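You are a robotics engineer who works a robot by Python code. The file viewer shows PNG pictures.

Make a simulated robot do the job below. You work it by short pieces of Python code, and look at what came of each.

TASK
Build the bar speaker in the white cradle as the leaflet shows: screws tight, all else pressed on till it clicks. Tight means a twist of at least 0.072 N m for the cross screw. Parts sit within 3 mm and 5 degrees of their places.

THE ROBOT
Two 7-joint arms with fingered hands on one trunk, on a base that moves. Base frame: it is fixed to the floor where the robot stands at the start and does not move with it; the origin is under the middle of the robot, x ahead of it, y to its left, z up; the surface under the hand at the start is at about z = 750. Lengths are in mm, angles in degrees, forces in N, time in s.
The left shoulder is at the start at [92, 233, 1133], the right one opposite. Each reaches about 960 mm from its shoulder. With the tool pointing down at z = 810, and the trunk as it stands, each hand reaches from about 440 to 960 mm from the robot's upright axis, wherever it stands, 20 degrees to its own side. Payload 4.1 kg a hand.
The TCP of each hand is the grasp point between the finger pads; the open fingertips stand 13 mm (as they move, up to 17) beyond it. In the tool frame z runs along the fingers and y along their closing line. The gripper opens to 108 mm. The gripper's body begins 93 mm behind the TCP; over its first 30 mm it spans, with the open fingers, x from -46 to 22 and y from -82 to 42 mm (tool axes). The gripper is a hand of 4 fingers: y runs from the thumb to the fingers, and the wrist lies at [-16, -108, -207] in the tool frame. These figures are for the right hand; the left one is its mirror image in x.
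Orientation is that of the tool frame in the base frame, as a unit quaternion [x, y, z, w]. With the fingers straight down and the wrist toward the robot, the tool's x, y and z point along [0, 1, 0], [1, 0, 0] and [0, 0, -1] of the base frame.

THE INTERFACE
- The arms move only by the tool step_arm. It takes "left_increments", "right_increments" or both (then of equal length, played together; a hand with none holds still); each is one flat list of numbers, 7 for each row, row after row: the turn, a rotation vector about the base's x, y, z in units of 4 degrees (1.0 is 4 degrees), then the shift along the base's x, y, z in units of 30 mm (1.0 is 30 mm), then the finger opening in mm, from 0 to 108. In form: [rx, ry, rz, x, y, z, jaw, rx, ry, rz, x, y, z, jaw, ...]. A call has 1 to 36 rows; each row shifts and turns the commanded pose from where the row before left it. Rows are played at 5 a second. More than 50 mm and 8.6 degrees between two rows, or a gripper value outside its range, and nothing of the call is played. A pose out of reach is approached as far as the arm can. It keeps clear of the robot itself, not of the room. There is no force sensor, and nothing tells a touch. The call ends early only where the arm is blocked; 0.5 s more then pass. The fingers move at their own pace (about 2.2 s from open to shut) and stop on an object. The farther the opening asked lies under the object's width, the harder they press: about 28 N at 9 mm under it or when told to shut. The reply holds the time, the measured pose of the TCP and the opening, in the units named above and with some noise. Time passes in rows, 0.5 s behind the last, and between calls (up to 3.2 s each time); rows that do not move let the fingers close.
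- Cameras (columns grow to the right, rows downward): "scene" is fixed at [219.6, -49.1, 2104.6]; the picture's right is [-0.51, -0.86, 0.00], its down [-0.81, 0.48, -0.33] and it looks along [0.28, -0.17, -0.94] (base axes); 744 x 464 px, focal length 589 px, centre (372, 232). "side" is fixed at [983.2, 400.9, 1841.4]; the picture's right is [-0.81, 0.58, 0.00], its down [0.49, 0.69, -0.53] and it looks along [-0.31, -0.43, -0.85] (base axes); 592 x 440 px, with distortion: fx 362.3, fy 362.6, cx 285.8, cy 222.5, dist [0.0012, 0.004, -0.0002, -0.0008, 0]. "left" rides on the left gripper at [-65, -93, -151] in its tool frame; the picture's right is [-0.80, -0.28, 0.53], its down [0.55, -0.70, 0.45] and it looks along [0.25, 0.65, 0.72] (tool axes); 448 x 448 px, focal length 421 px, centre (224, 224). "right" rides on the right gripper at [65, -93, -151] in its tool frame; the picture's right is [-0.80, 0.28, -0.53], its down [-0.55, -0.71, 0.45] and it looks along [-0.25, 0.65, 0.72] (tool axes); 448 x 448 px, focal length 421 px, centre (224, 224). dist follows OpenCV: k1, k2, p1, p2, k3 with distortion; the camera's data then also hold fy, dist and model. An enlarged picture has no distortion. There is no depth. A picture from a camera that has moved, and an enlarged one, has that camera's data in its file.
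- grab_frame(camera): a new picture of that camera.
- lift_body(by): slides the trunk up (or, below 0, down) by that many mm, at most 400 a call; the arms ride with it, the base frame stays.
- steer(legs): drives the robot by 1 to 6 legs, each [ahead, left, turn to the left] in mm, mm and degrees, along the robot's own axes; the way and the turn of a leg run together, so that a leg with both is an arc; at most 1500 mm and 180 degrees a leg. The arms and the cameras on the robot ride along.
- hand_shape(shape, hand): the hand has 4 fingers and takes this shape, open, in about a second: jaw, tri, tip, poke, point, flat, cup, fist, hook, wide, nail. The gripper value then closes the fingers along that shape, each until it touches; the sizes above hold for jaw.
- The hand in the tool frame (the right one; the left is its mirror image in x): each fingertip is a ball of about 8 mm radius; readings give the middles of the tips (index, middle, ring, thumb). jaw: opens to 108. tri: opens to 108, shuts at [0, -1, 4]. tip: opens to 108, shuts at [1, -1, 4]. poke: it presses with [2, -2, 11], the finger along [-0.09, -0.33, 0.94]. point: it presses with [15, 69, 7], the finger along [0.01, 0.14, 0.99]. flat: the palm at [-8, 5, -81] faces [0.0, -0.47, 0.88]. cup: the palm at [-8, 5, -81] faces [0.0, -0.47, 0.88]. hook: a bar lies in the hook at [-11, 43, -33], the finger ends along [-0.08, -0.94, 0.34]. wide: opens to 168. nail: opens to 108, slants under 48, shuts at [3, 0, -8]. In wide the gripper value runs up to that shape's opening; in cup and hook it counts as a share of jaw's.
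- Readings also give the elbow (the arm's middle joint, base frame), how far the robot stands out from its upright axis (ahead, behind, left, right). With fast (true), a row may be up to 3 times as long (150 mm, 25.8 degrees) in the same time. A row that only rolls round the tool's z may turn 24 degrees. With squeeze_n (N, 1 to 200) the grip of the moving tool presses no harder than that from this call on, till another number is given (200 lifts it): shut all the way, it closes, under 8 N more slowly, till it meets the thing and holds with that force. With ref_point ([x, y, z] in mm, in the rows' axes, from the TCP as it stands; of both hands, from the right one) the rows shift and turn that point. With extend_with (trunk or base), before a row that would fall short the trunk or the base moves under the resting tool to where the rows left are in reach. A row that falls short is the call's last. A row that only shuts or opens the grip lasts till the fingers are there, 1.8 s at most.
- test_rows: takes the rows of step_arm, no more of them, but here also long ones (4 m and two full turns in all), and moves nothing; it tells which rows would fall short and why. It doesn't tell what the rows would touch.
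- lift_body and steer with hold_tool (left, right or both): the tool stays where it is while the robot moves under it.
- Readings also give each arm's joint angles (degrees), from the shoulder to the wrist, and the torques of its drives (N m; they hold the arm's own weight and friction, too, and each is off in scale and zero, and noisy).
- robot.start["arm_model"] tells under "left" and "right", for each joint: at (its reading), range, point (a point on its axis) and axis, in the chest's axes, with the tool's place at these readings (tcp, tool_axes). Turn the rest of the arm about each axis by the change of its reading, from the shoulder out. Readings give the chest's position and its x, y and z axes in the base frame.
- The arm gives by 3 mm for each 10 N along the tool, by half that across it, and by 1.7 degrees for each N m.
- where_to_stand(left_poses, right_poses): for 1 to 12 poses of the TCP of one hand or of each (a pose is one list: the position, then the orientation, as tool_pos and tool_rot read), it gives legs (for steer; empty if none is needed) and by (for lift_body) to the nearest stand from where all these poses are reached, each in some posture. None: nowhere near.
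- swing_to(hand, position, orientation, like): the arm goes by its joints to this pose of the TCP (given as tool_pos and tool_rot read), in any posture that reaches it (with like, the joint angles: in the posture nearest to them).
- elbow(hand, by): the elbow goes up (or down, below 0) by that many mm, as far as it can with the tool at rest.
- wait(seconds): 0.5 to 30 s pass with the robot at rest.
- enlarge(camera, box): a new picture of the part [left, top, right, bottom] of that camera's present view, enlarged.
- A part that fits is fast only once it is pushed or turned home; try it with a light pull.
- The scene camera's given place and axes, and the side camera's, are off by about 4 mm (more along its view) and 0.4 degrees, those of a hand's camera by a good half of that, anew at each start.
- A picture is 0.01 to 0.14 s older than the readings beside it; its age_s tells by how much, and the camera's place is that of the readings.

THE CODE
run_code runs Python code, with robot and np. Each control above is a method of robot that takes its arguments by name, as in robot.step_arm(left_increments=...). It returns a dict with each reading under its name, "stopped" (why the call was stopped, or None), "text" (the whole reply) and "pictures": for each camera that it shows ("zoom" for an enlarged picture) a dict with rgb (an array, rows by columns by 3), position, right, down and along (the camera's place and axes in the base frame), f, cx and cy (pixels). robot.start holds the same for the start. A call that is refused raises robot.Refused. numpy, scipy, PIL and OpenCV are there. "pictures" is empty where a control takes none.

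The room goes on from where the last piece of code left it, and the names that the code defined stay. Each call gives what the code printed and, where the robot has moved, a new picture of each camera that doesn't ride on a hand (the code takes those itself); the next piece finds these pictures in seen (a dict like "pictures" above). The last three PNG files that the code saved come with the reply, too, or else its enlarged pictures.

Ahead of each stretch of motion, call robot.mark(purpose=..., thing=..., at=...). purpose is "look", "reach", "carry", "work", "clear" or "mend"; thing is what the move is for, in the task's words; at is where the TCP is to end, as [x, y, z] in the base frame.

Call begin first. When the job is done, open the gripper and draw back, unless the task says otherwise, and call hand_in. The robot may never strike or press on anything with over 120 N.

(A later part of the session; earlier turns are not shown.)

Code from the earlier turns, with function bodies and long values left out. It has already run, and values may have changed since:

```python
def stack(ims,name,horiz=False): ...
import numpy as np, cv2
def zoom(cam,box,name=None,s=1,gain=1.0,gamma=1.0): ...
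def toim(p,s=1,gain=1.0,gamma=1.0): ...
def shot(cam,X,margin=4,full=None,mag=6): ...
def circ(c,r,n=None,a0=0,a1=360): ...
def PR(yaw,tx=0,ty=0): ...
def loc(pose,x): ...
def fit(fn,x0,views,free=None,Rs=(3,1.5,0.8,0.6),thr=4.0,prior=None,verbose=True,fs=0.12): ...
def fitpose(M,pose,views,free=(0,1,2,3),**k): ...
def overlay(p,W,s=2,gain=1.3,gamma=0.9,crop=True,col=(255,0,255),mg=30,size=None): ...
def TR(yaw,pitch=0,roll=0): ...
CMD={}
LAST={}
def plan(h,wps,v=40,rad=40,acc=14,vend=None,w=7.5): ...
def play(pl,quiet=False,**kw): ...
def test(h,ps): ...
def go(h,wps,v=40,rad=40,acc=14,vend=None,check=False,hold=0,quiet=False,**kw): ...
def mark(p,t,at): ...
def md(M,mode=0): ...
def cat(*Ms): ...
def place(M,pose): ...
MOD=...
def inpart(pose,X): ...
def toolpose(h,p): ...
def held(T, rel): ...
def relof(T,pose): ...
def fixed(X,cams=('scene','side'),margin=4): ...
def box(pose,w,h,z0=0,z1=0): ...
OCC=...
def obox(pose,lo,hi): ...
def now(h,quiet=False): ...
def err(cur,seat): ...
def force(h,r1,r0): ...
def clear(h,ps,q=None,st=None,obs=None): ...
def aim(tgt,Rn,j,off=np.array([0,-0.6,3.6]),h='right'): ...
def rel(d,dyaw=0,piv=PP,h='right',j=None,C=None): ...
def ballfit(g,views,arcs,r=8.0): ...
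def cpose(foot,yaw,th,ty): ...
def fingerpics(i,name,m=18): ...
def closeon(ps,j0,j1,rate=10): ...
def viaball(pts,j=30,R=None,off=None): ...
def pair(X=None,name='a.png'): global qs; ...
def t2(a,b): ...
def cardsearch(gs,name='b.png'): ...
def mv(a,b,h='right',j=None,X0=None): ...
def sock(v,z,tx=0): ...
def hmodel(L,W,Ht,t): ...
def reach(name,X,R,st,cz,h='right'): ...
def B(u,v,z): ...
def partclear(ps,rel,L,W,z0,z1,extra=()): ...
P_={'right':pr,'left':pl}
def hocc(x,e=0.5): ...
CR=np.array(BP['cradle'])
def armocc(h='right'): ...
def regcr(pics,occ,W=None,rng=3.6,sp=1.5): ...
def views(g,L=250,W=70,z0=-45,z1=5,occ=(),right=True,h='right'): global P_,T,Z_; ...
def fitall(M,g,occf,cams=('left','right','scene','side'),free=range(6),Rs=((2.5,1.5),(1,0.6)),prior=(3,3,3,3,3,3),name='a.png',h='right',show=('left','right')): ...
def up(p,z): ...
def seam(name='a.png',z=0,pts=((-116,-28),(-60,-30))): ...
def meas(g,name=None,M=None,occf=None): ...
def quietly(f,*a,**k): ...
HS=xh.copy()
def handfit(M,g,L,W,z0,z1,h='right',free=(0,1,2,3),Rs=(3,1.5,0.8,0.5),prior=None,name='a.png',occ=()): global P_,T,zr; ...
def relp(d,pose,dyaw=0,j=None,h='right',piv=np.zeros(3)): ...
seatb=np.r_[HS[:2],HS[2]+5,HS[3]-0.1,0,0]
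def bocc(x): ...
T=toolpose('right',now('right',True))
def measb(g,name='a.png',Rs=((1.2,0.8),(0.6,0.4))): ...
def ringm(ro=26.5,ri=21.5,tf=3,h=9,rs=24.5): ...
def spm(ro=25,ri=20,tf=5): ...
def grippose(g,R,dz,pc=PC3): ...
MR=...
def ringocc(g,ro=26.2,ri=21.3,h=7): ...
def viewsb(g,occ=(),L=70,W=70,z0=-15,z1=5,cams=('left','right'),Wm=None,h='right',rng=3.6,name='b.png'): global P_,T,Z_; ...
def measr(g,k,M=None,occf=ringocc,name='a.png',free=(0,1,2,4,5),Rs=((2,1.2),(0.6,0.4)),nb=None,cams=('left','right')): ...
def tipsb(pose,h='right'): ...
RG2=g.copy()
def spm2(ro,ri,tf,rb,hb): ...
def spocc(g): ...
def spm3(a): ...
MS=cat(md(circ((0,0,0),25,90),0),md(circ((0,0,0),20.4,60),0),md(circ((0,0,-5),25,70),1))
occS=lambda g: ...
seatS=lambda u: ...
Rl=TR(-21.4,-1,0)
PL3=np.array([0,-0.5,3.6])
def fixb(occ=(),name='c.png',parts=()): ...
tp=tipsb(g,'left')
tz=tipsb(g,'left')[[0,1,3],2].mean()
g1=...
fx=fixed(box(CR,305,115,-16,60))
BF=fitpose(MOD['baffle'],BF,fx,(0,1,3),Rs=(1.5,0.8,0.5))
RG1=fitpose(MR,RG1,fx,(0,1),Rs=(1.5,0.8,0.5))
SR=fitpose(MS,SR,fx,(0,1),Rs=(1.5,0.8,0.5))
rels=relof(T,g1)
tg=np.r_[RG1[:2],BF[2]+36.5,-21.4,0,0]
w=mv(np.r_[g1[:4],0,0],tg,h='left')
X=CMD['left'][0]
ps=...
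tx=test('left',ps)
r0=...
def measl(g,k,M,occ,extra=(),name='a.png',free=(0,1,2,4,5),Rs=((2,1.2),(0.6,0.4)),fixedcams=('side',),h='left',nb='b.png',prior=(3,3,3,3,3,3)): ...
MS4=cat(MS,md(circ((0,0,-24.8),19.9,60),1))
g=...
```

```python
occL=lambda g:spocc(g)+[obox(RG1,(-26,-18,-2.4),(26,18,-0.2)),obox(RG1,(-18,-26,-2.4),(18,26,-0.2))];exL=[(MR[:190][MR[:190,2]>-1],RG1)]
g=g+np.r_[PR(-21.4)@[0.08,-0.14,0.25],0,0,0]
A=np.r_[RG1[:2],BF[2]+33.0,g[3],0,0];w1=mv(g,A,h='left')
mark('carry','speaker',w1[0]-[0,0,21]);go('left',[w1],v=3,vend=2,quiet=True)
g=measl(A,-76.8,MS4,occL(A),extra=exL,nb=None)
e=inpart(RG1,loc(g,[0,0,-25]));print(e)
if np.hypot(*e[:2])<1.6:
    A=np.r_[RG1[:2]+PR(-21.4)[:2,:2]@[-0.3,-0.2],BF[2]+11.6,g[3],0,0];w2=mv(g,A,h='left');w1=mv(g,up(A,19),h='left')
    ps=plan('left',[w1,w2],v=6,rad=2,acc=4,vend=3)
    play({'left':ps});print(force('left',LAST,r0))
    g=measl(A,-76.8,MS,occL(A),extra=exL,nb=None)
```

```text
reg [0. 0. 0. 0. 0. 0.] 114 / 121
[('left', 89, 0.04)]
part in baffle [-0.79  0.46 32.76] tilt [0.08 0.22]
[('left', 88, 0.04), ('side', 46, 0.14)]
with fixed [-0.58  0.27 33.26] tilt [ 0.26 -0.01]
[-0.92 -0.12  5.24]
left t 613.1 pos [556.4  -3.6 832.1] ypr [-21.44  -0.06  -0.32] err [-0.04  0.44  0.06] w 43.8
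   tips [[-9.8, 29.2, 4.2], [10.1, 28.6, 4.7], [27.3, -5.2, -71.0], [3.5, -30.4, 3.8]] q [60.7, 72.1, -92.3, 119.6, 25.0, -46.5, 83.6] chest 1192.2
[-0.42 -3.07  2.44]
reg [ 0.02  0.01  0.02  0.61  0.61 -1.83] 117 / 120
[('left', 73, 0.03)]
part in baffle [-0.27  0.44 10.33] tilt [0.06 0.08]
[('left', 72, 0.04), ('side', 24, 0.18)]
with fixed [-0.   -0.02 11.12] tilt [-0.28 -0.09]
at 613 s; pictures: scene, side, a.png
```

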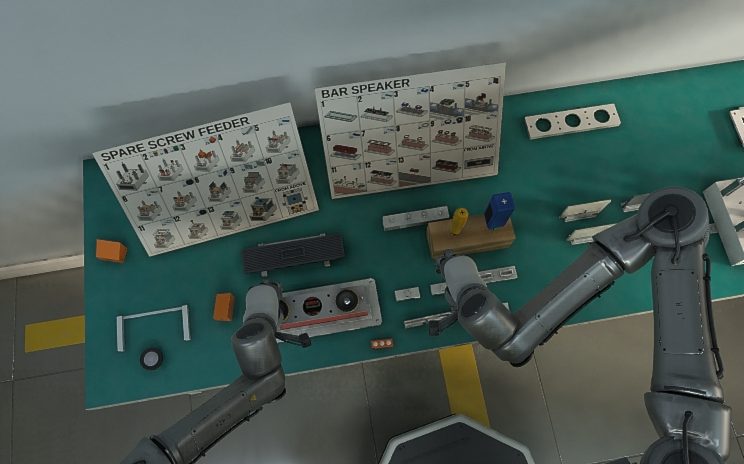

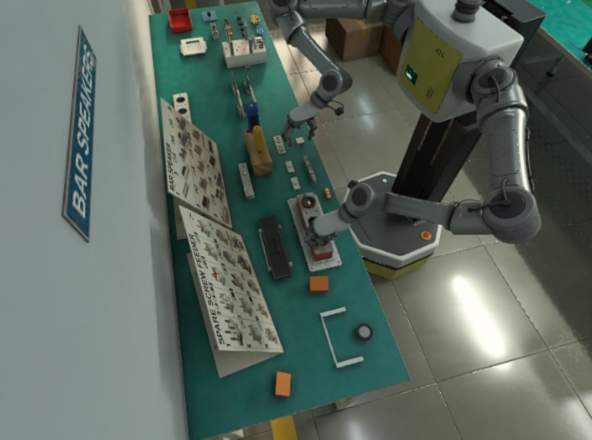

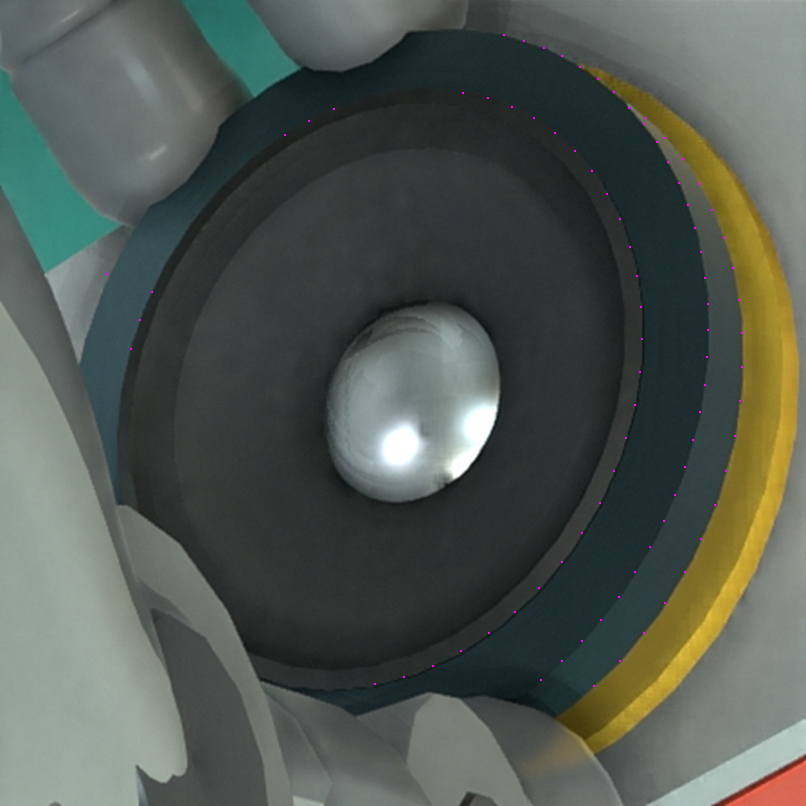

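```python
H0=np.r_[loc(BF,[-78,0,0]),BF[3:]]
w=relp([-0.4,0.2,0.3],g,h='left')
mark('clear','speaker',w[0])
play({'left':[w,(w[0],w[1],54),(w[0],w[1],54)]},quiet=True)
g=measl(seatS(-77),-78,MS,occL(seatS(-77)),extra=exL,nb=None);print(tipsb(H0,'left').round(1))
if abs(inpart(BF,g[:3])[2]-7.5)<1.0 and np.abs(g[4:]).max()<1.5:
    w=aim(np.r_[g[:2],BF[2]+20],TR(-21.4,-1,0),28,off=np.array([0.5,-0.6,3.5]),h='left')
    ps=[(w[0]+[0,0,1],w[1],54),(w[0]+[0,0,1],w[1],44),(w[0]+[0,0,1],w[1],34),w,w]+[(w[0]-[0,0,d],w[1],28) for d in (3,5.5,7.5,9,9)]
    mark('work','speaker',w[0]-[0,0,4]);r0=dict(LAST)
    play({'left':ps},squeeze_n=200);print(force('left',LAST,r0))
    g=measl(g,-78,MS,occL(g),extra=exL,nb=None,name='b.png');print(tipsb(H0,'left').round(1))
```

```text
reg [ 0.01 -0.    0.03  0.59  0.65 -1.84] 114 / 119
[('left', 103, 0.02)]
part in baffle [1.1  0.22 6.6 ] tilt [0.07 0.28]
[('left', 104, 0.04), ('side', 16, 0.38)]
with fixed [ 1.33 -0.24  7.34] tilt [-0.31  0.06]
[[  9.9  34.8   8.5]
 [ -9.6  34.9   8.1]
 [-27.4  -7.8  73.6]
 [ -1.9 -35.    9.4]]
left t 617.6 pos [556.   -5.4 837.5] ypr [-21.6   -0.86   0.25] err [-1.07 -0.17  3.14] w 27.9
   tips [[-9.1, 21.1, 4.4], [9.8, 21.2, 3.8], [27.2, -7.1, -60.1], [0.3, -20.8, 3.3]] q [60.8, 72.2, -91.7, 120.2, 24.7, -47.5, 83.6] chest 1192.5
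[ 1.52  0.74 -8.65]
reg [ 0.01 -0.    0.02  0.62 -0.01  0.3 ] 120 / 124
[('left', 76, 0.03)]
part in baffle [1.18 0.13 6.61] tilt [0.37 0.18]
[('left', 76, 0.04), ('side', 42, 0.23)]
with fixed [ 1.45 -0.22  7.37] tilt [0.03 0.29]
[[ 11.   22.6  15.2]
 [ -7.9  22.5  15.9]
 [-24.9  -6.8  79.4]
 [  1.9 -19.4  15.8]]
at 618 s; pictures: scene, side, a.png, b.png
```

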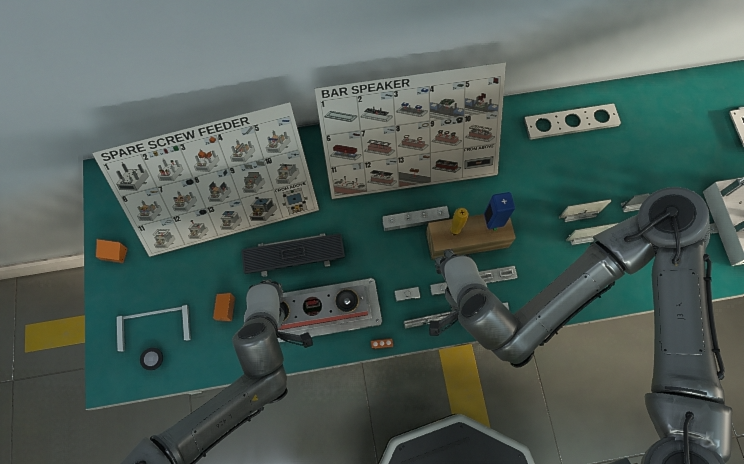

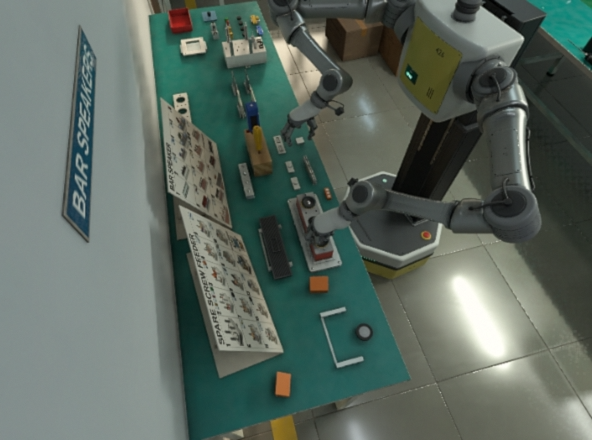

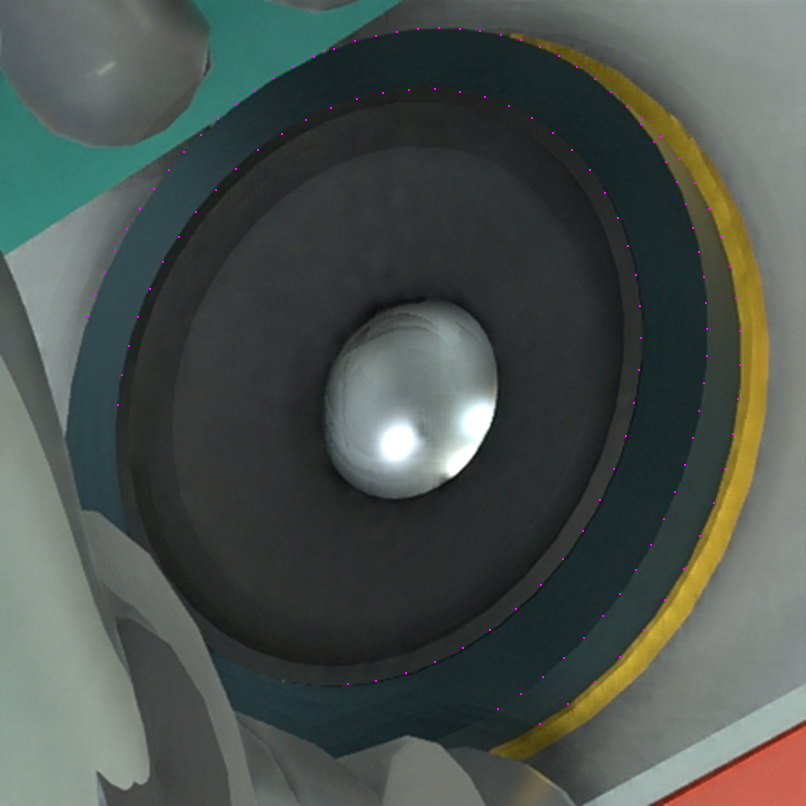

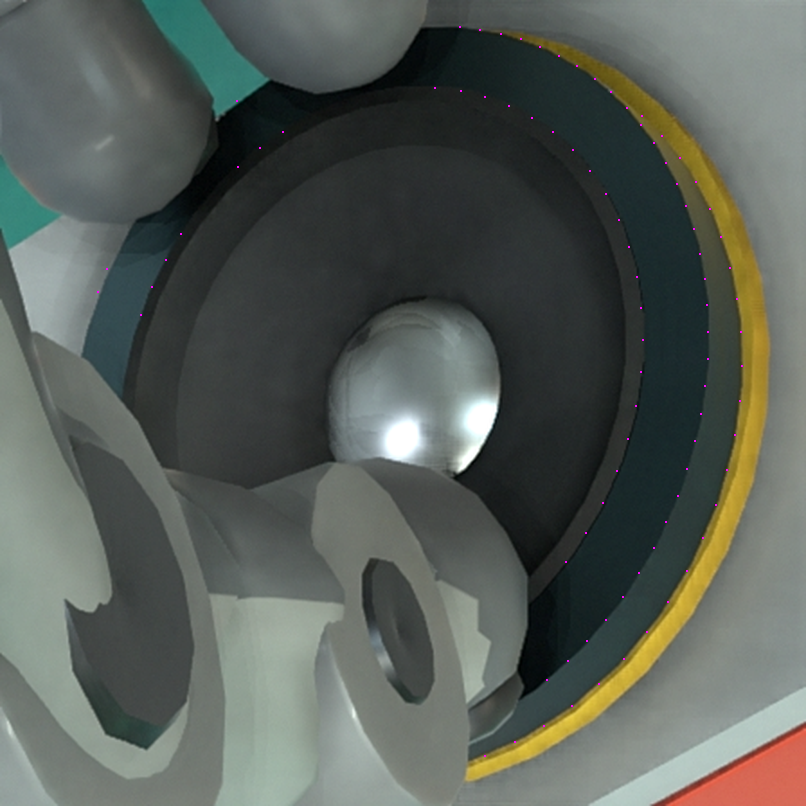

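```python
SL=np.r_[loc(BF,[-76.7,-0.1,7.4]),-21.4,0,0]
pr0=np.array([616,293,762,-21.4,0,0.])
fx=fixed(box(pr0,70,70,-12,4))
MP=cat(md(circ((0,0,0),25,70),0),md(circ((0,0,0),15,60),0))
a=shot('scene',box(pr0,90,90,-12,4));b_=shot('side',box(pr0,90,90,-12,4))
stack([overlay(a,place(MP,pr0),size=800,gain=1.8,mg=80),overlay(b_,place(MP,pr0),size=800,gain=1.8,mg=80)],'a.png',True)
toim(zoom('scene',[440,110,470,128]),1.5,1.5).save('b.png')
```

```text
at 618 s; pictures: a.png, b.png
```

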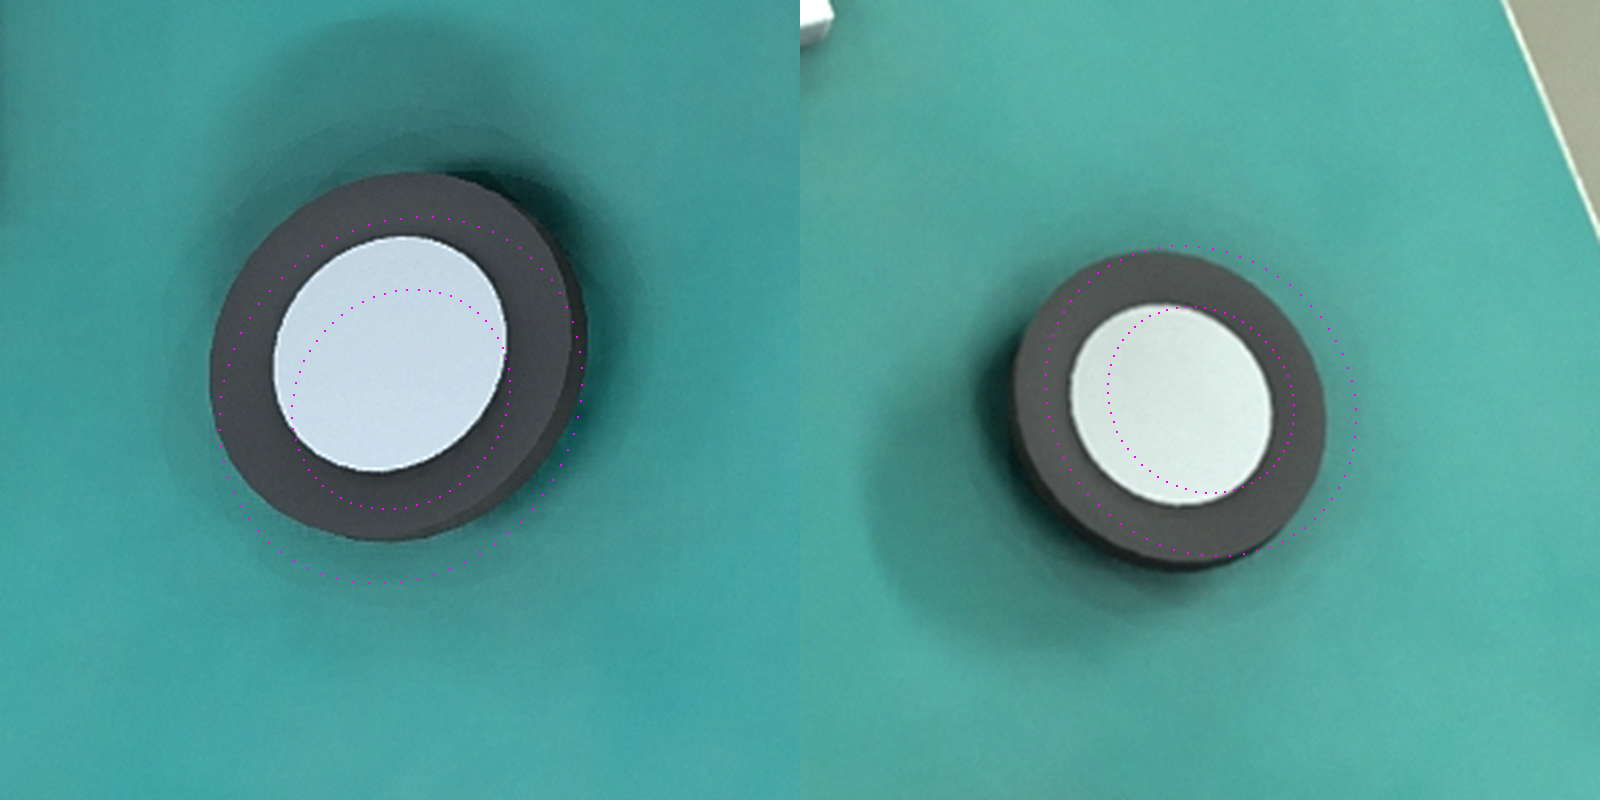

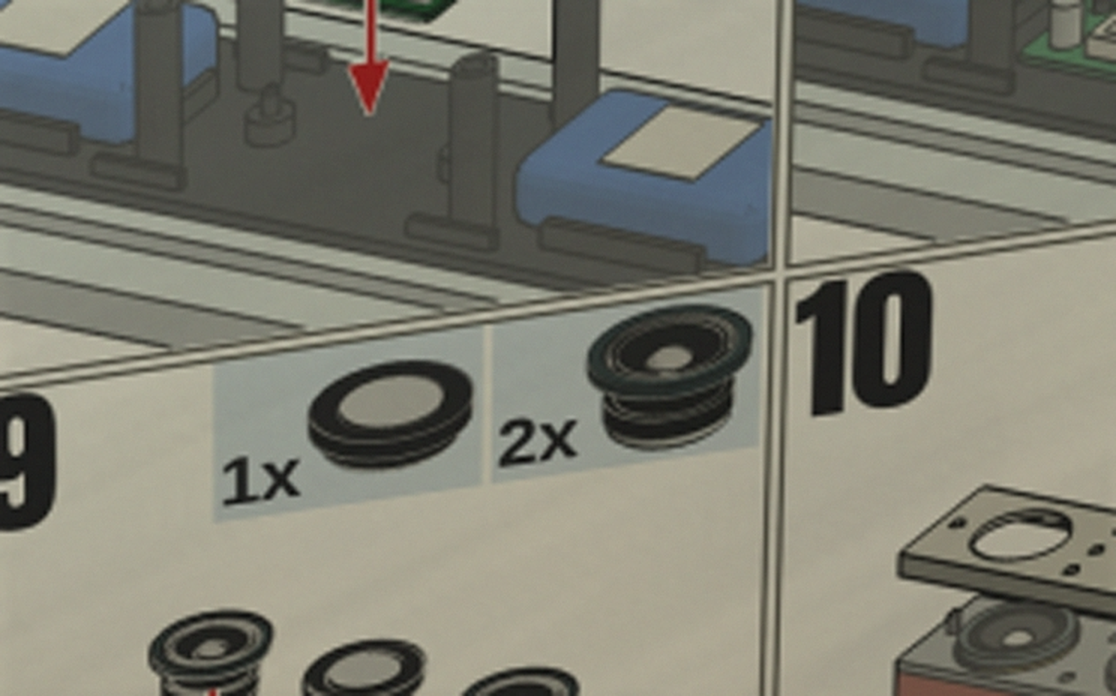

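```python
def rpm(a): return cat(md(circ((0,0,0),a[0],70),-1),md(circ((0,0,a[3]),a[1],60),0),md(circ((0,0,-a[2]),a[0],70),1))
Mi=md(circ((0,0,0),16,60),0)
x=fitpose(Mi,[621,293,762,-21.4],fx,(0,1,2),Rs=(4,2,1,0.5))
y,ms=fit(lambda y,i:place(rpm(y[3:]),np.r_[y[:3],-21.4,0,0]),[*x[:3],25,16,5,0],fx,free=(0,1,2,3,4,5),Rs=(1.5,1,0.5))
pr0=np.r_[y[:3],-21.4,0,0];MP=rpm(y[3:])
stack([overlay(a,place(MP,pr0),size=800,gain=1.8,mg=80),overlay(b_,place(MP,pr0),size=800,gain=1.8,mg=80)],'a.png',True)
```

```text
[621.63 290.98 765.33 -21.4    0.     0.  ] inliers [(60, 60, 0.04), (60, 60, 0.07)]
[621.63 291.   765.32  24.87  16.06   7.36   0.  ] inliers [(129, 200, 0.05), (117, 200, 0.04)]
at 618 s; pictures: a.png
```

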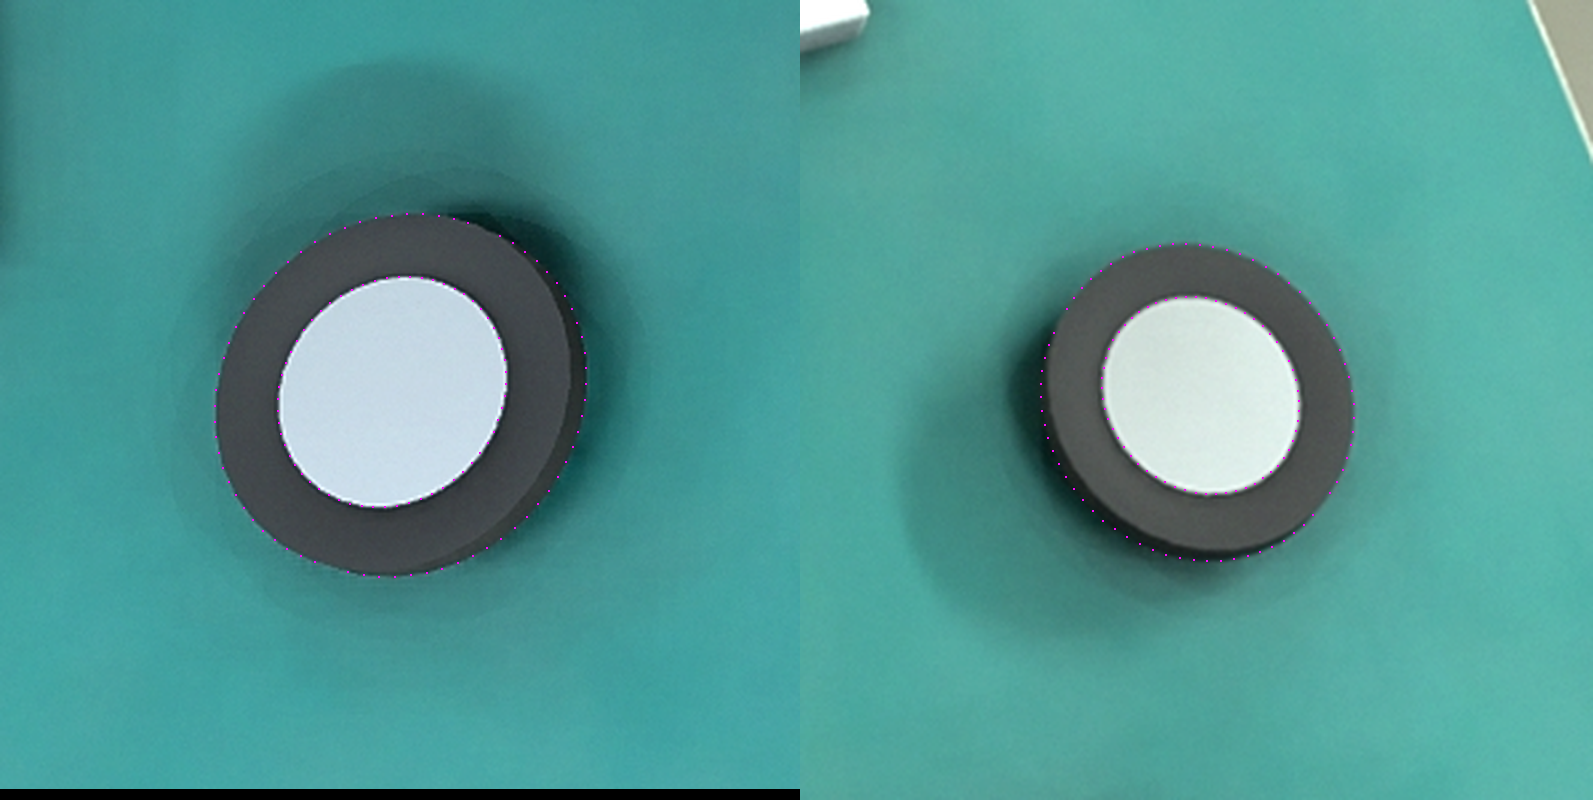

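```python
MP=cat(md(circ((0,0,0),25,70),0),md(circ((0,0,0),16.05,60),0),md(circ((0,0,-7),25,70),1))
X=CMD['left'][0]
Xl=grippose(pr0,Rl,12,PL3)+PR(-21.4)@[-0.5,-0.5,0]
ps=plan('left',[(X+[0,0,35],None,34),(np.r_[X[:2]+0.45*(Xl-X)[:2],860],Rl,55),(Xl+[0,0,35],Rl,62),(Xl,Rl,62)],v=45,rad=35,vend=4)
tx=test('left',ps);print(tx,len(ps));clear('left',ps)
if tx.startswith('every row'):
    mark('reach','passive radiator',Xl);play({'left':ps})
    g=handfit(MP,pr0,60,60,-15,5,h='left',free=(0,1,2))
    fixb(ringocc(RG1)+ringocc(RG2)+spocc(SR)+spocc(SL),parts=[(MS,SL),(MS,SR)])
```

```text
every row is in reach
left fingertips at the last pose, as now bent (base frame): [[637.0, 276.0, 775.0], [645.0, 293.0, 776.0], [623.0, 320.0, 840.0], [602.0, 300.0, 777.0]] 12
clear {'yellow': (380, 4, 0), 'blue': (445, 4, 0), 'leaf1': (203, 5, 11), 'leaf2': (287, 5, 0)} q [ 52.  84. -93.  90.  66.  -9.  32.] err 0.0 margin 54 elbow [ 253.  391. 1193.]
left t 620.5 pos [621.7 292.5 779.7] ypr [-21.6   -0.96   0.18] err [-0.06  1.01 -1.23] w 61.1
   tips [[-9.4, 38.7, 5.4], [9.4, 37.9, 3.3], [27.2, -7.1, -60.1], [4.0, -40.0, 3.2]] q [58.0, 84.1, -104.8, 88.8, 49.2, -2.6, 50.9] chest 1193.7
[621.51 292.33 765.27 -21.4    0.     0.  ] inliers [(118, 200, 0.03)]
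moved [-1.19 -0.6  -0.05  0.    0.    0.  ]
tips in part [[8.6, 37.9, 9.6], [-10.2, 37.1, 11.7], [-28.0, -8.8, 74.4], [-5.0, -40.8, 10.6]]
scene baffle vs nominal seat [ 0.34 -0.99  0.1  -0.67  0.    0.  ] cradle [ 0.02 -0.05  0.    0.01  0.    0.  ]
    part [-76.65  -0.32   7.4 ]
    part [77.24 -1.21  7.66]
side baffle vs nominal seat [ 0.29 -0.64  0.1  -0.67  0.    0.  ] cradle [ 0.11  0.09  0.   -0.02  0.    0.  ]
    part [-76.74  -0.25   7.4 ]
    part [77.04 -0.93  7.66]
at 620 s; pictures: scene, side, a.png
```

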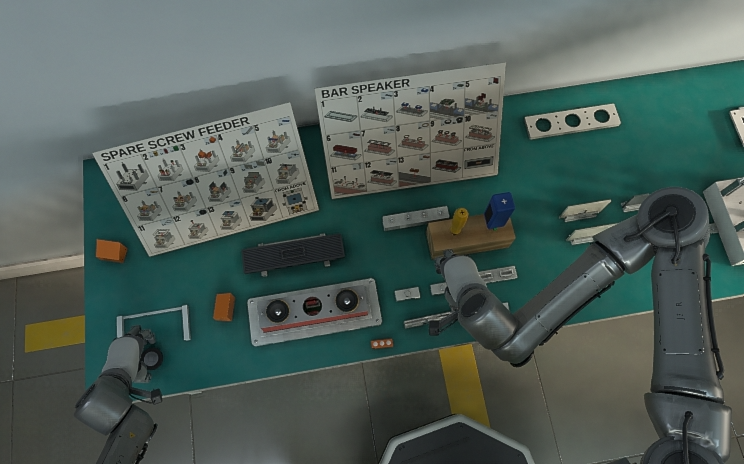

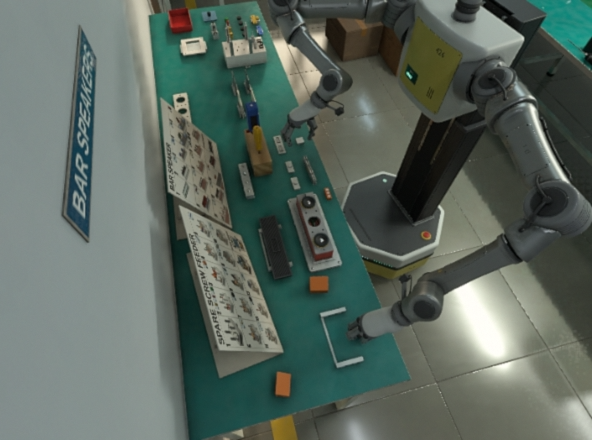

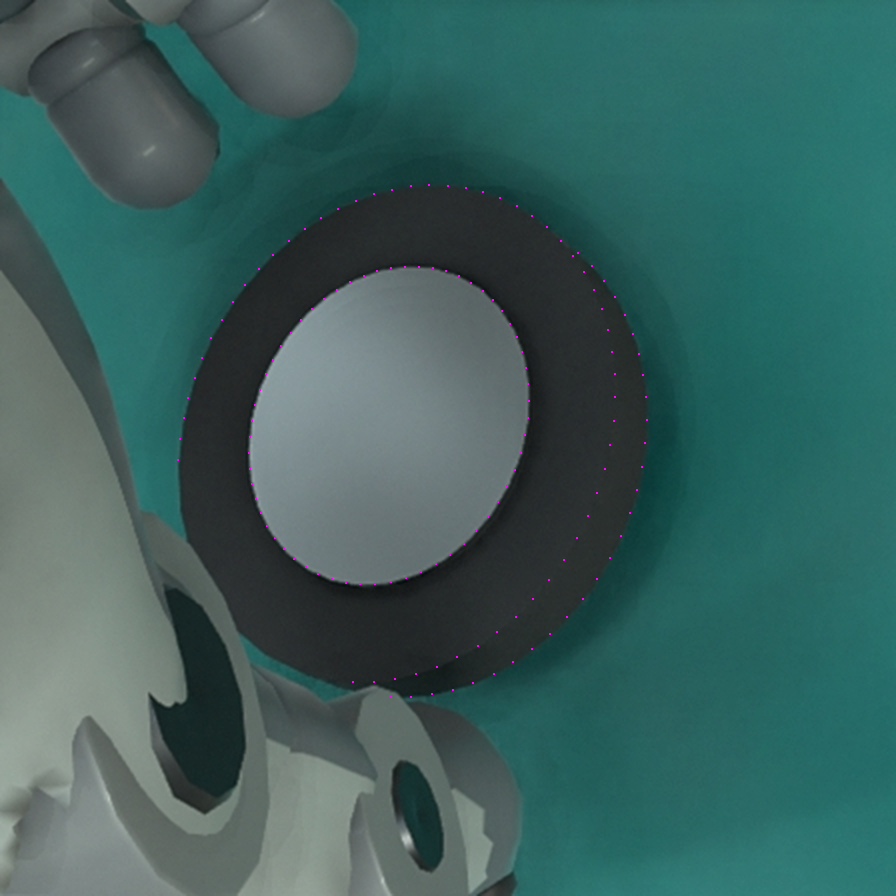

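```python
tp=tipsb(g,'left')
w=relp([0.2-tp[:2,0].mean(),-1.2-(tp[:2,1].mean()+tp[3,1])/2,-2.0-tp[[0,1,3],2].mean()],g,h='left')
mark('reach','passive radiator',w[0])
go('left',[w],v=7,vend=3)
g=handfit(MP,g,60,60,-15,5,h='left',free=(0,1,2),Rs=(2,1.2,0.8,0.5),name=None)
tz=tipsb(g,'left')[[0,1,3],2].mean();print(tz)
if -3.8<tz<-0.9:
    play({'left':[(w[0],w[1],25)]*3},squeeze_n=4)
    g1=handfit(MP,g,60,60,-15,5,h='left',free=(0,1,2),Rs=(2,1.2,0.8,0.5),name='c.png')
    assert 42<LAST['left_gripper_width']<48
    rels=relof(T,g1)
    tg=np.r_[loc(BF,[0,-1.0,21]),-21.4,0,0]
    w=mv(np.r_[g1[:4],0,0],tg,h='left');X=CMD['left'][0]
    ps=plan('left',[(X+[0,0,40],None,None),(np.r_[X[:2]+0.3*(w[0]-X)[:2],w[0][2]+25],None,None),(w[0]+[0,0,25],w[1],None),w],v=45,rad=35,vend=4)
    tx=test('left',ps);print(tx,len(ps));print([np.round(p[0]).tolist() for p in ps])
    if tx.startswith('every row'):
        mark('carry','passive radiator',w[0]);play({'left':ps});r0=dict(LAST)
        g=handfit(MP,held(toolpose('left',now('left',True)),rels),60,60,-15,5,h='left',free=(0,1,2,4,5),Rs=(2,1.2,0.8,0.5),prior=(3,3,3,3,3,3),name=None)
        def rdocc(g): return [obox(g,(-22,-13,-15),(22,13,0)),obox(g,(-13,-22,-15),(13,22,0)),obox(g,(-25,-13,-7),(25,13,0)),obox(g,(-13,-25,-7),(13,25,0)),obox(g,(-19,-19,-15),(19,19,0))]
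        occP=lambda g:rdocc(g)+ringocc(RG1)+ringocc(RG2)+spocc(SL)+spocc(SR)
        g=measl(g,0,MP,occP(g))
```

```text
left t 621.3 pos [622.2 290.9 766.7] ypr [-21.35  -0.96   0.18] err [ 0.41  0.52 -1.61] w 61.1
   tips [[-9.4, 38.7, 5.4], [8.7, 38.2, 4.2], [27.2, -7.1, -60.1], [4.0, -40.0, 3.2]] q [54.5, 83.0, -101.3, 87.6, 47.8, -3.0, 51.2] chest 1193.7
[622.11 290.34 764.5  -21.4    0.     0.  ] inliers [(100, 200, 0.03)]
moved [ 1.64  1.29 -0.77  0.    0.    0.  ]
tips in part [[10.1, 38.5, -2.9], [-8.0, 38.0, -1.7], [-26.4, -8.2, 62.0], [-3.4, -40.2, -1.8]]
-2.1292999064980904
left t 622.7 pos [622.2 290.9 766.6] ypr [-21.35  -0.96   0.18] err [ 0.41  0.52 -1.71] w 44.6
   tips [[-8.5, 30.3, 3.4], [8.5, 29.9, 4.4], [26.7, -6.8, -66.0], [3.5, -31.3, 3.6]] q [54.4, 83.0, -101.2, 87.6, 47.8, -3.0, 51.2] chest 1193.7
[622.16 289.95 765.07 -21.4    0.     0.  ] inliers [(76, 200, 0.04)]
moved [0.34 0.18 0.57 0.   0.   0.  ]
tips in part [[8.8, 29.9, -1.7], [-8.2, 29.5, -2.6], [-26.3, -8.2, 67.3], [-3.2, -31.7, -2.8]]
every row is in reach
left fingertips at the last pose, as now bent (base frame): [[549.0, -94.0, 838.0], [556.0, -77.0, 838.0], [527.0, -47.0, 908.0], [497.0, -61.0, 838.0]] 14
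[[622.0, 290.0, 782.0], [620.0, 285.0, 808.0], [612.0, 252.0, 829.0], [602.0, 214.0, 850.0], [591.0, 174.0, 865.0], [580.0, 131.0, 867.0], [568.0, 88.0, 867.0], [557.0, 46.0, 867.0], [547.0, 6.0, 867.0], [538.0, -27.0, 867.0], [531.0, -54.0, 867.0], [526.0, -73.0, 863.0], [525.0, -75.0, 850.0], [525.0, -75.0, 842.0]]
left t 626.0 pos [524.4 -75.7 840.6] ypr [-21.35  -0.86   0.24] err [-0.86 -0.34 -1.81] w 44.6
   tips [[-8.5, 30.3, 3.4], [8.5, 29.9, 4.4], [27.3, -6.3, -67.5], [3.5, -31.3, 3.6]] q [62.6, 64.4, -92.1, 124.6, 22.6, -58.7, 89.6] chest 1193.8
[524.47 -75.51 840.24 -21.45  -0.42   1.76] inliers [(75, 200, 0.03)]
moved [ 0.09 -0.05 -0.23  0.   -0.42  1.76]
tips in part [[8.8, 29.9, -1.0], [-8.2, 29.6, -2.4], [-29.0, -8.1, 68.1], [-3.3, -31.6, -2.8]]
reg [-0.01  0.03 -0.   -0.29  0.02 -0.81] 66 / 73
[('left', 78, 0.03)]
part in baffle [ 0.23 -2.38 21.13] tilt [-0.24  1.84]
[('left', 80, 0.04), ('side', 32, 0.2)]
with fixed [ 0.38 -2.59 21.5 ] tilt [-0.72  2.16]
at 626 s; pictures: scene, side, c.png, b.png, a.png
```

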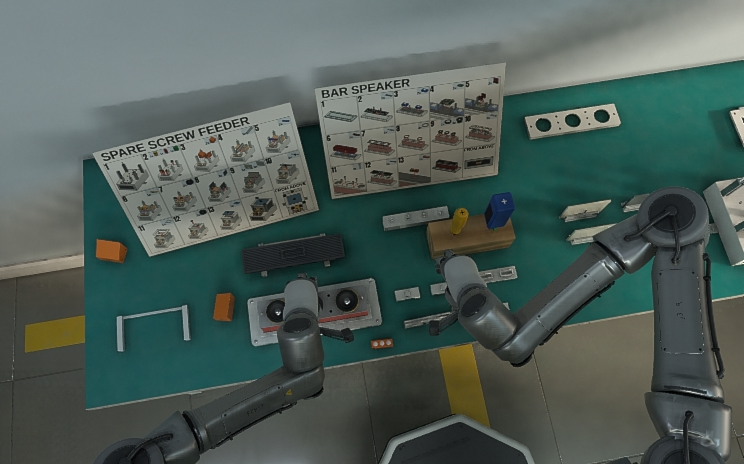

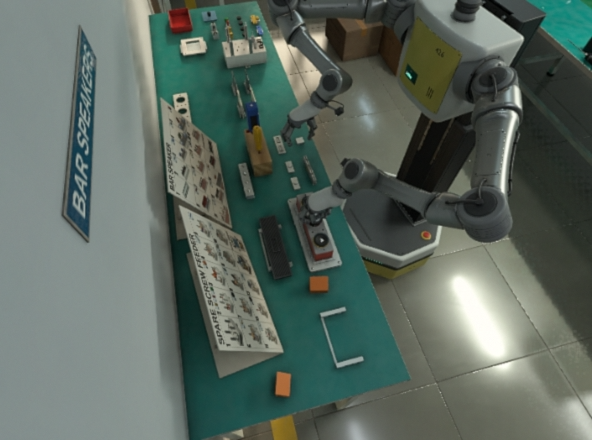

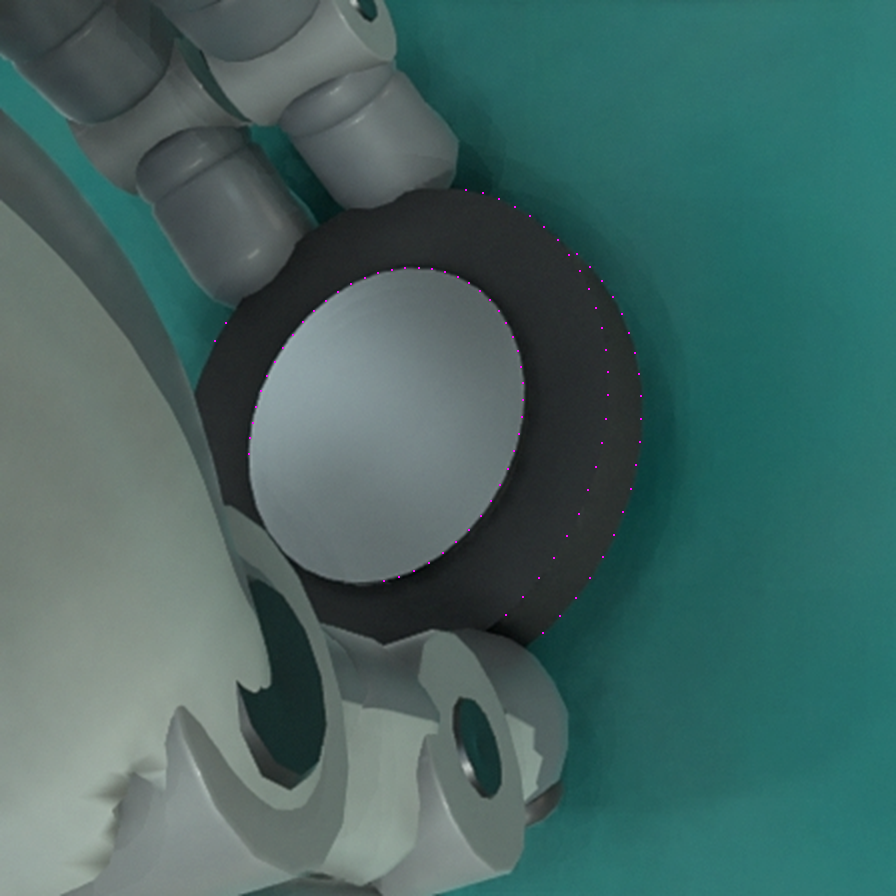

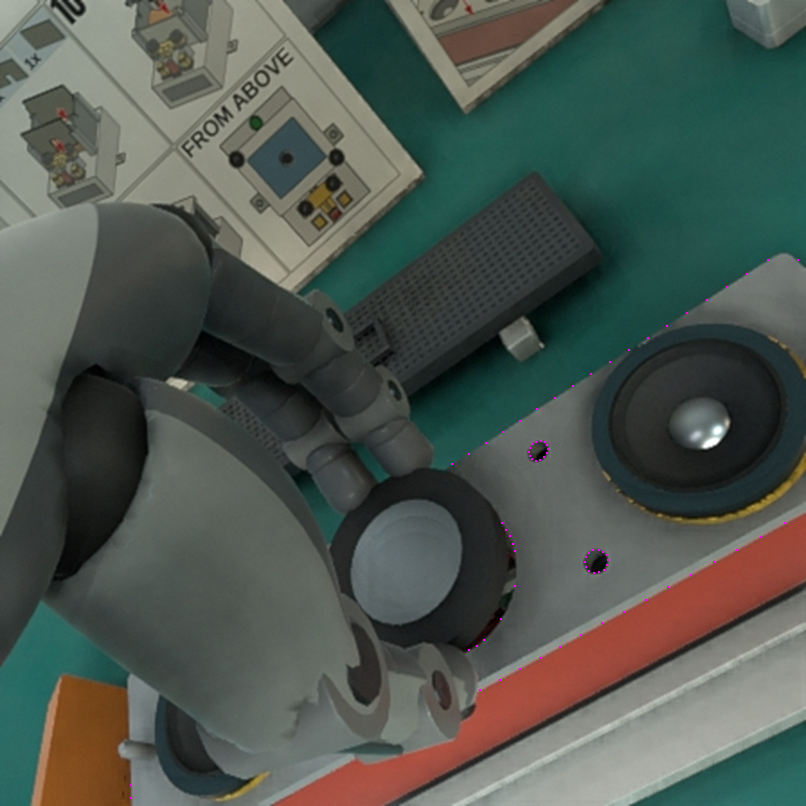

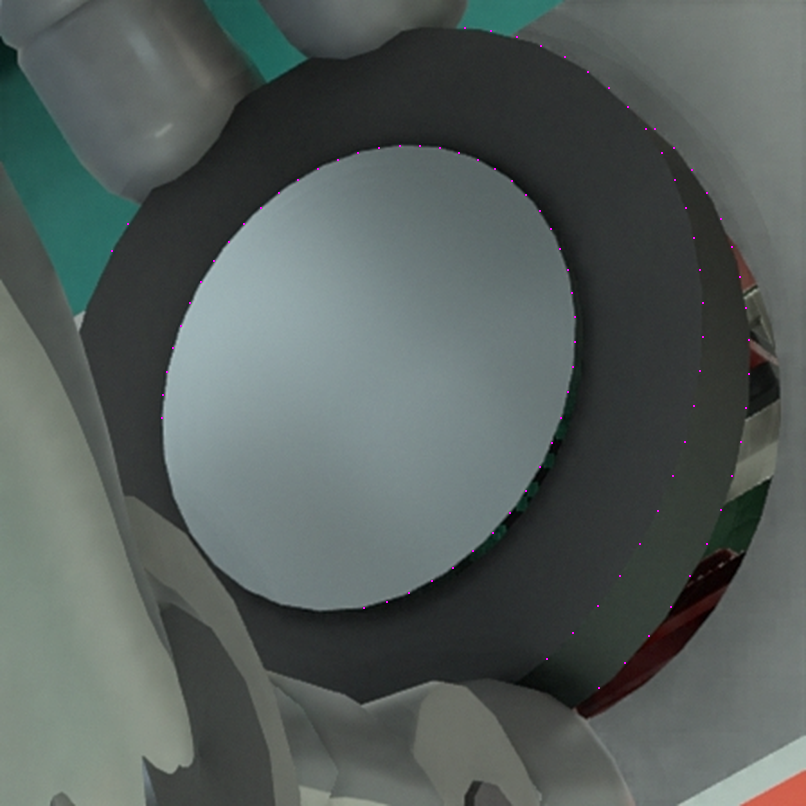

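```python
g=g+np.r_[PR(-21.4)@[0.08,-0.1,0.2],0,0,0]
A=np.r_[loc(BF,[0,0,17.0]),g[3],0,0];w1=mv(g,A,h='left')
mark('carry','passive radiator',w1[0]-[0,0,7]);go('left',[w1],v=3,vend=2,quiet=True)
g=measl(A,0,MP,occP(A),nb=None)
e=inpart(BF,loc(g,[0,0,-15]));print(e)
if np.hypot(*e[:2])<1.3:
    A=np.r_[loc(BF,[-0.1,0.15,10.6]),g[3],0,0];w2=mv(g,A,h='left');w1=mv(g,up(A,5),h='left')
    ps=plan('left',[w1,w2],v=3,rad=1,acc=4,vend=2)
    play({'left':ps});print(force('left',LAST,r0))
    g=measl(A,0,MP,occP(A),nb=None)
```

```text
reg [ 0.01 -0.   -0.03 -0.12 -0.92  0.22] 56 / 62
[('left', 76, 0.03)]
part in baffle [-0.27  0.21 17.29] tilt [ 0.13 -0.04]
[('left', 76, 0.04), ('side', 23, 0.23)]
with fixed [-0.08 -0.13 17.84] tilt [-0.36  0.24]
[-0.26  0.25  2.29]
left t 627.8 pos [526.5 -75.7 831. ] ypr [-21.42  -1.38  -1.64] err [-1.07  0.38 -0.4 ] w 44.6
   tips [[-8.5, 30.3, 3.4], [8.5, 29.9, 4.4], [27.3, -6.3, -67.5], [3.5, -31.3, 3.6]] q [60.6, 64.2, -91.3, 122.9, 21.1, -55.8, 90.2] chest 1193.8
[-0.04 -0.28 -0.14]
reg [0. 0. 0. 0. 0. 0.] 52 / 57
[('left', 74, 0.02)]
part in baffle [ 0.4   0.75 10.33] tilt [ 0.16 -0.08]
[('left', 75, 0.03), ('side', 30, 0.14)]
with fixed [ 0.56  0.49 10.78] tilt [-0.3   0.12]
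at 628 s; pictures: scene, side, a.png
```

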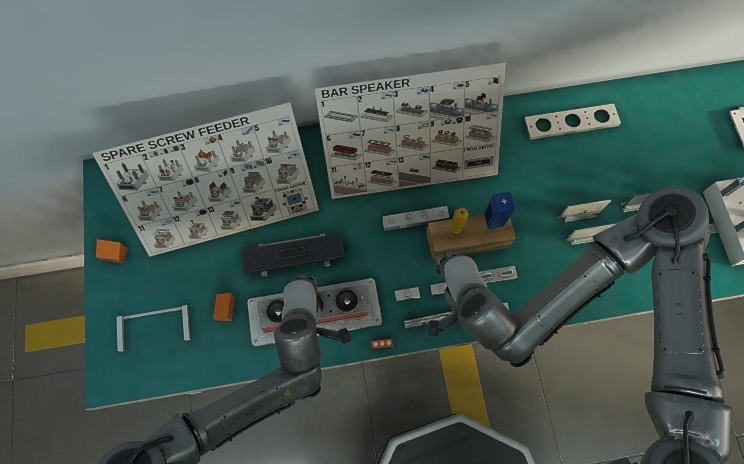

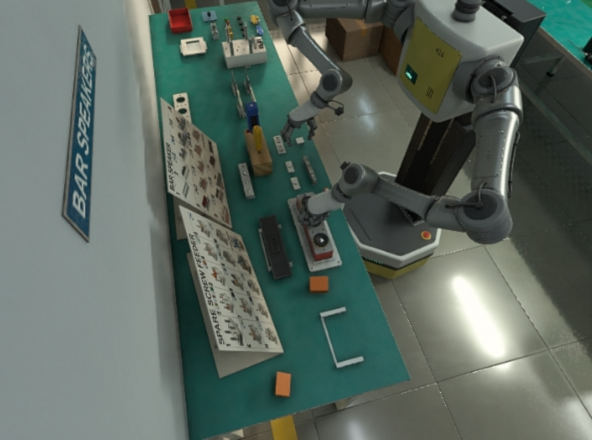

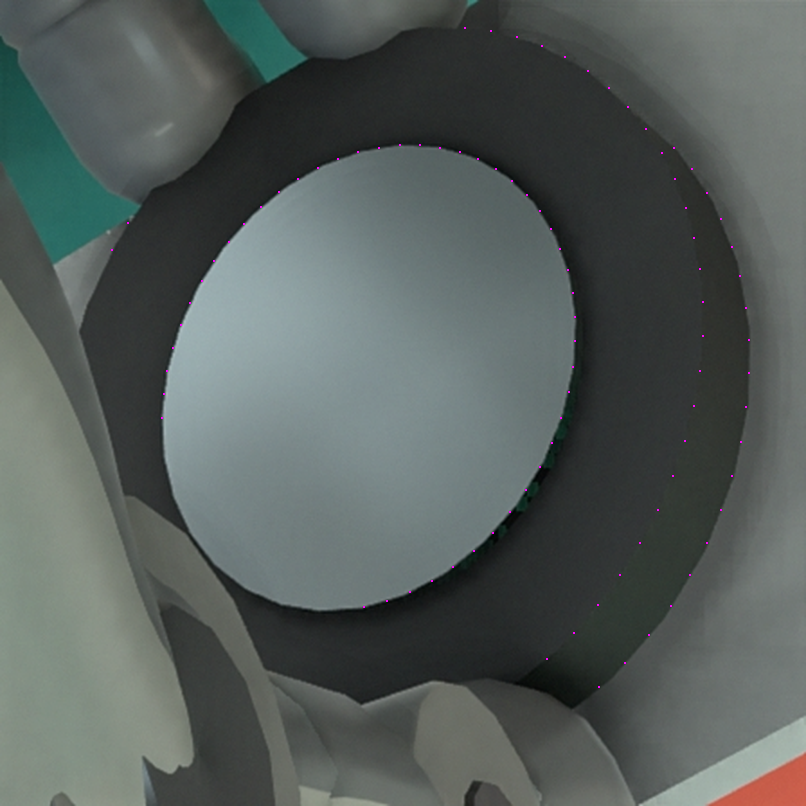

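```python
w=relp([-0.5,-0.6,0.1],g,h='left')
mark('clear','passive radiator',w[0])
play({'left':[w,(w[0],w[1],54),(w[0],w[1],54)]},quiet=True)
g=measl(seatS(0),0,MP,occP(seatS(0)),nb=None);print(tipsb(BF,'left').round(1))
if abs(inpart(BF,g[:3])[2]-7.3)<1.5 and np.abs(g[4:]).max()<1.5:
    w=aim(np.r_[g[:2],BF[2]+20],TR(-21.4,-1,0),27,off=np.array([0.5,-0.6,3.5]),h='left')
    ps=[(w[0]+[0,0,1],w[1],54),(w[0]+[0,0,1],w[1],44),(w[0]+[0,0,1],w[1],34),w,w]+[(w[0]-[0,0,d],w[1],27) for d in (3,5.5,8,10,10)]
    mark('work','passive radiator',w[0]-[0,0,4]);r0=dict(LAST)
    play({'left':ps},squeeze_n=200);print(force('left',LAST,r0))
    g=measl(g,0,MP,occP(g),nb=None,name='b.png');print(tipsb(BF,'left').round(1))
```

```text
reg [-0.    0.   -0.03 -0.16 -1.11  0.22] 52 / 58
[('left', 97, 0.02)]
part in baffle [-0.03  0.59  6.54] tilt [0.04 0.12]
[('left', 96, 0.03), ('side', 49, 0.14)]
with fixed [0.12 0.36 6.95] tilt [-0.26 -0.  ]
[[  9.2  34.7   8.4]
 [ -8.8  33.9   8.4]
 [-28.5 -10.1  71.8]
 [ -2.  -35.3   8.7]]
left t 632.6 pos [529.2 -78.1 837.5] ypr [-21.5   -1.46  -0.3 ] err [ 0.71 -1.9   4.68] w 25.5
   tips [[-9.5, 20.4, 4.5], [9.1, 21.4, 3.7], [27.1, -8.8, -60.5], [1.0, -18.4, 2.4]] q [62.8, 64.1, -92.6, 123.3, 22.0, -57.1, 90.1] chest 1192.4
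[  0.84  -1.46 -10.7 ]
reg [ 0.04  0.   -0.01  0.56 -0.43 -1.52] 64 / 68
[('left', 88, 0.03)]
part in baffle [-0.39  0.94  6.26] tilt [0.29 0.26]
[('left', 84, 0.06), ('side', 49, 0.18)]
with fixed [-0.08  0.47  7.18] tilt [-0.6   0.79]
[[  9.9  23.6  15.2]
 [ -8.7  24.5  15.9]
 [-26.9  -7.3  79.3]
 [ -0.4 -15.2  16.3]]
at 633 s; pictures: scene, side, a.png, b.png
```

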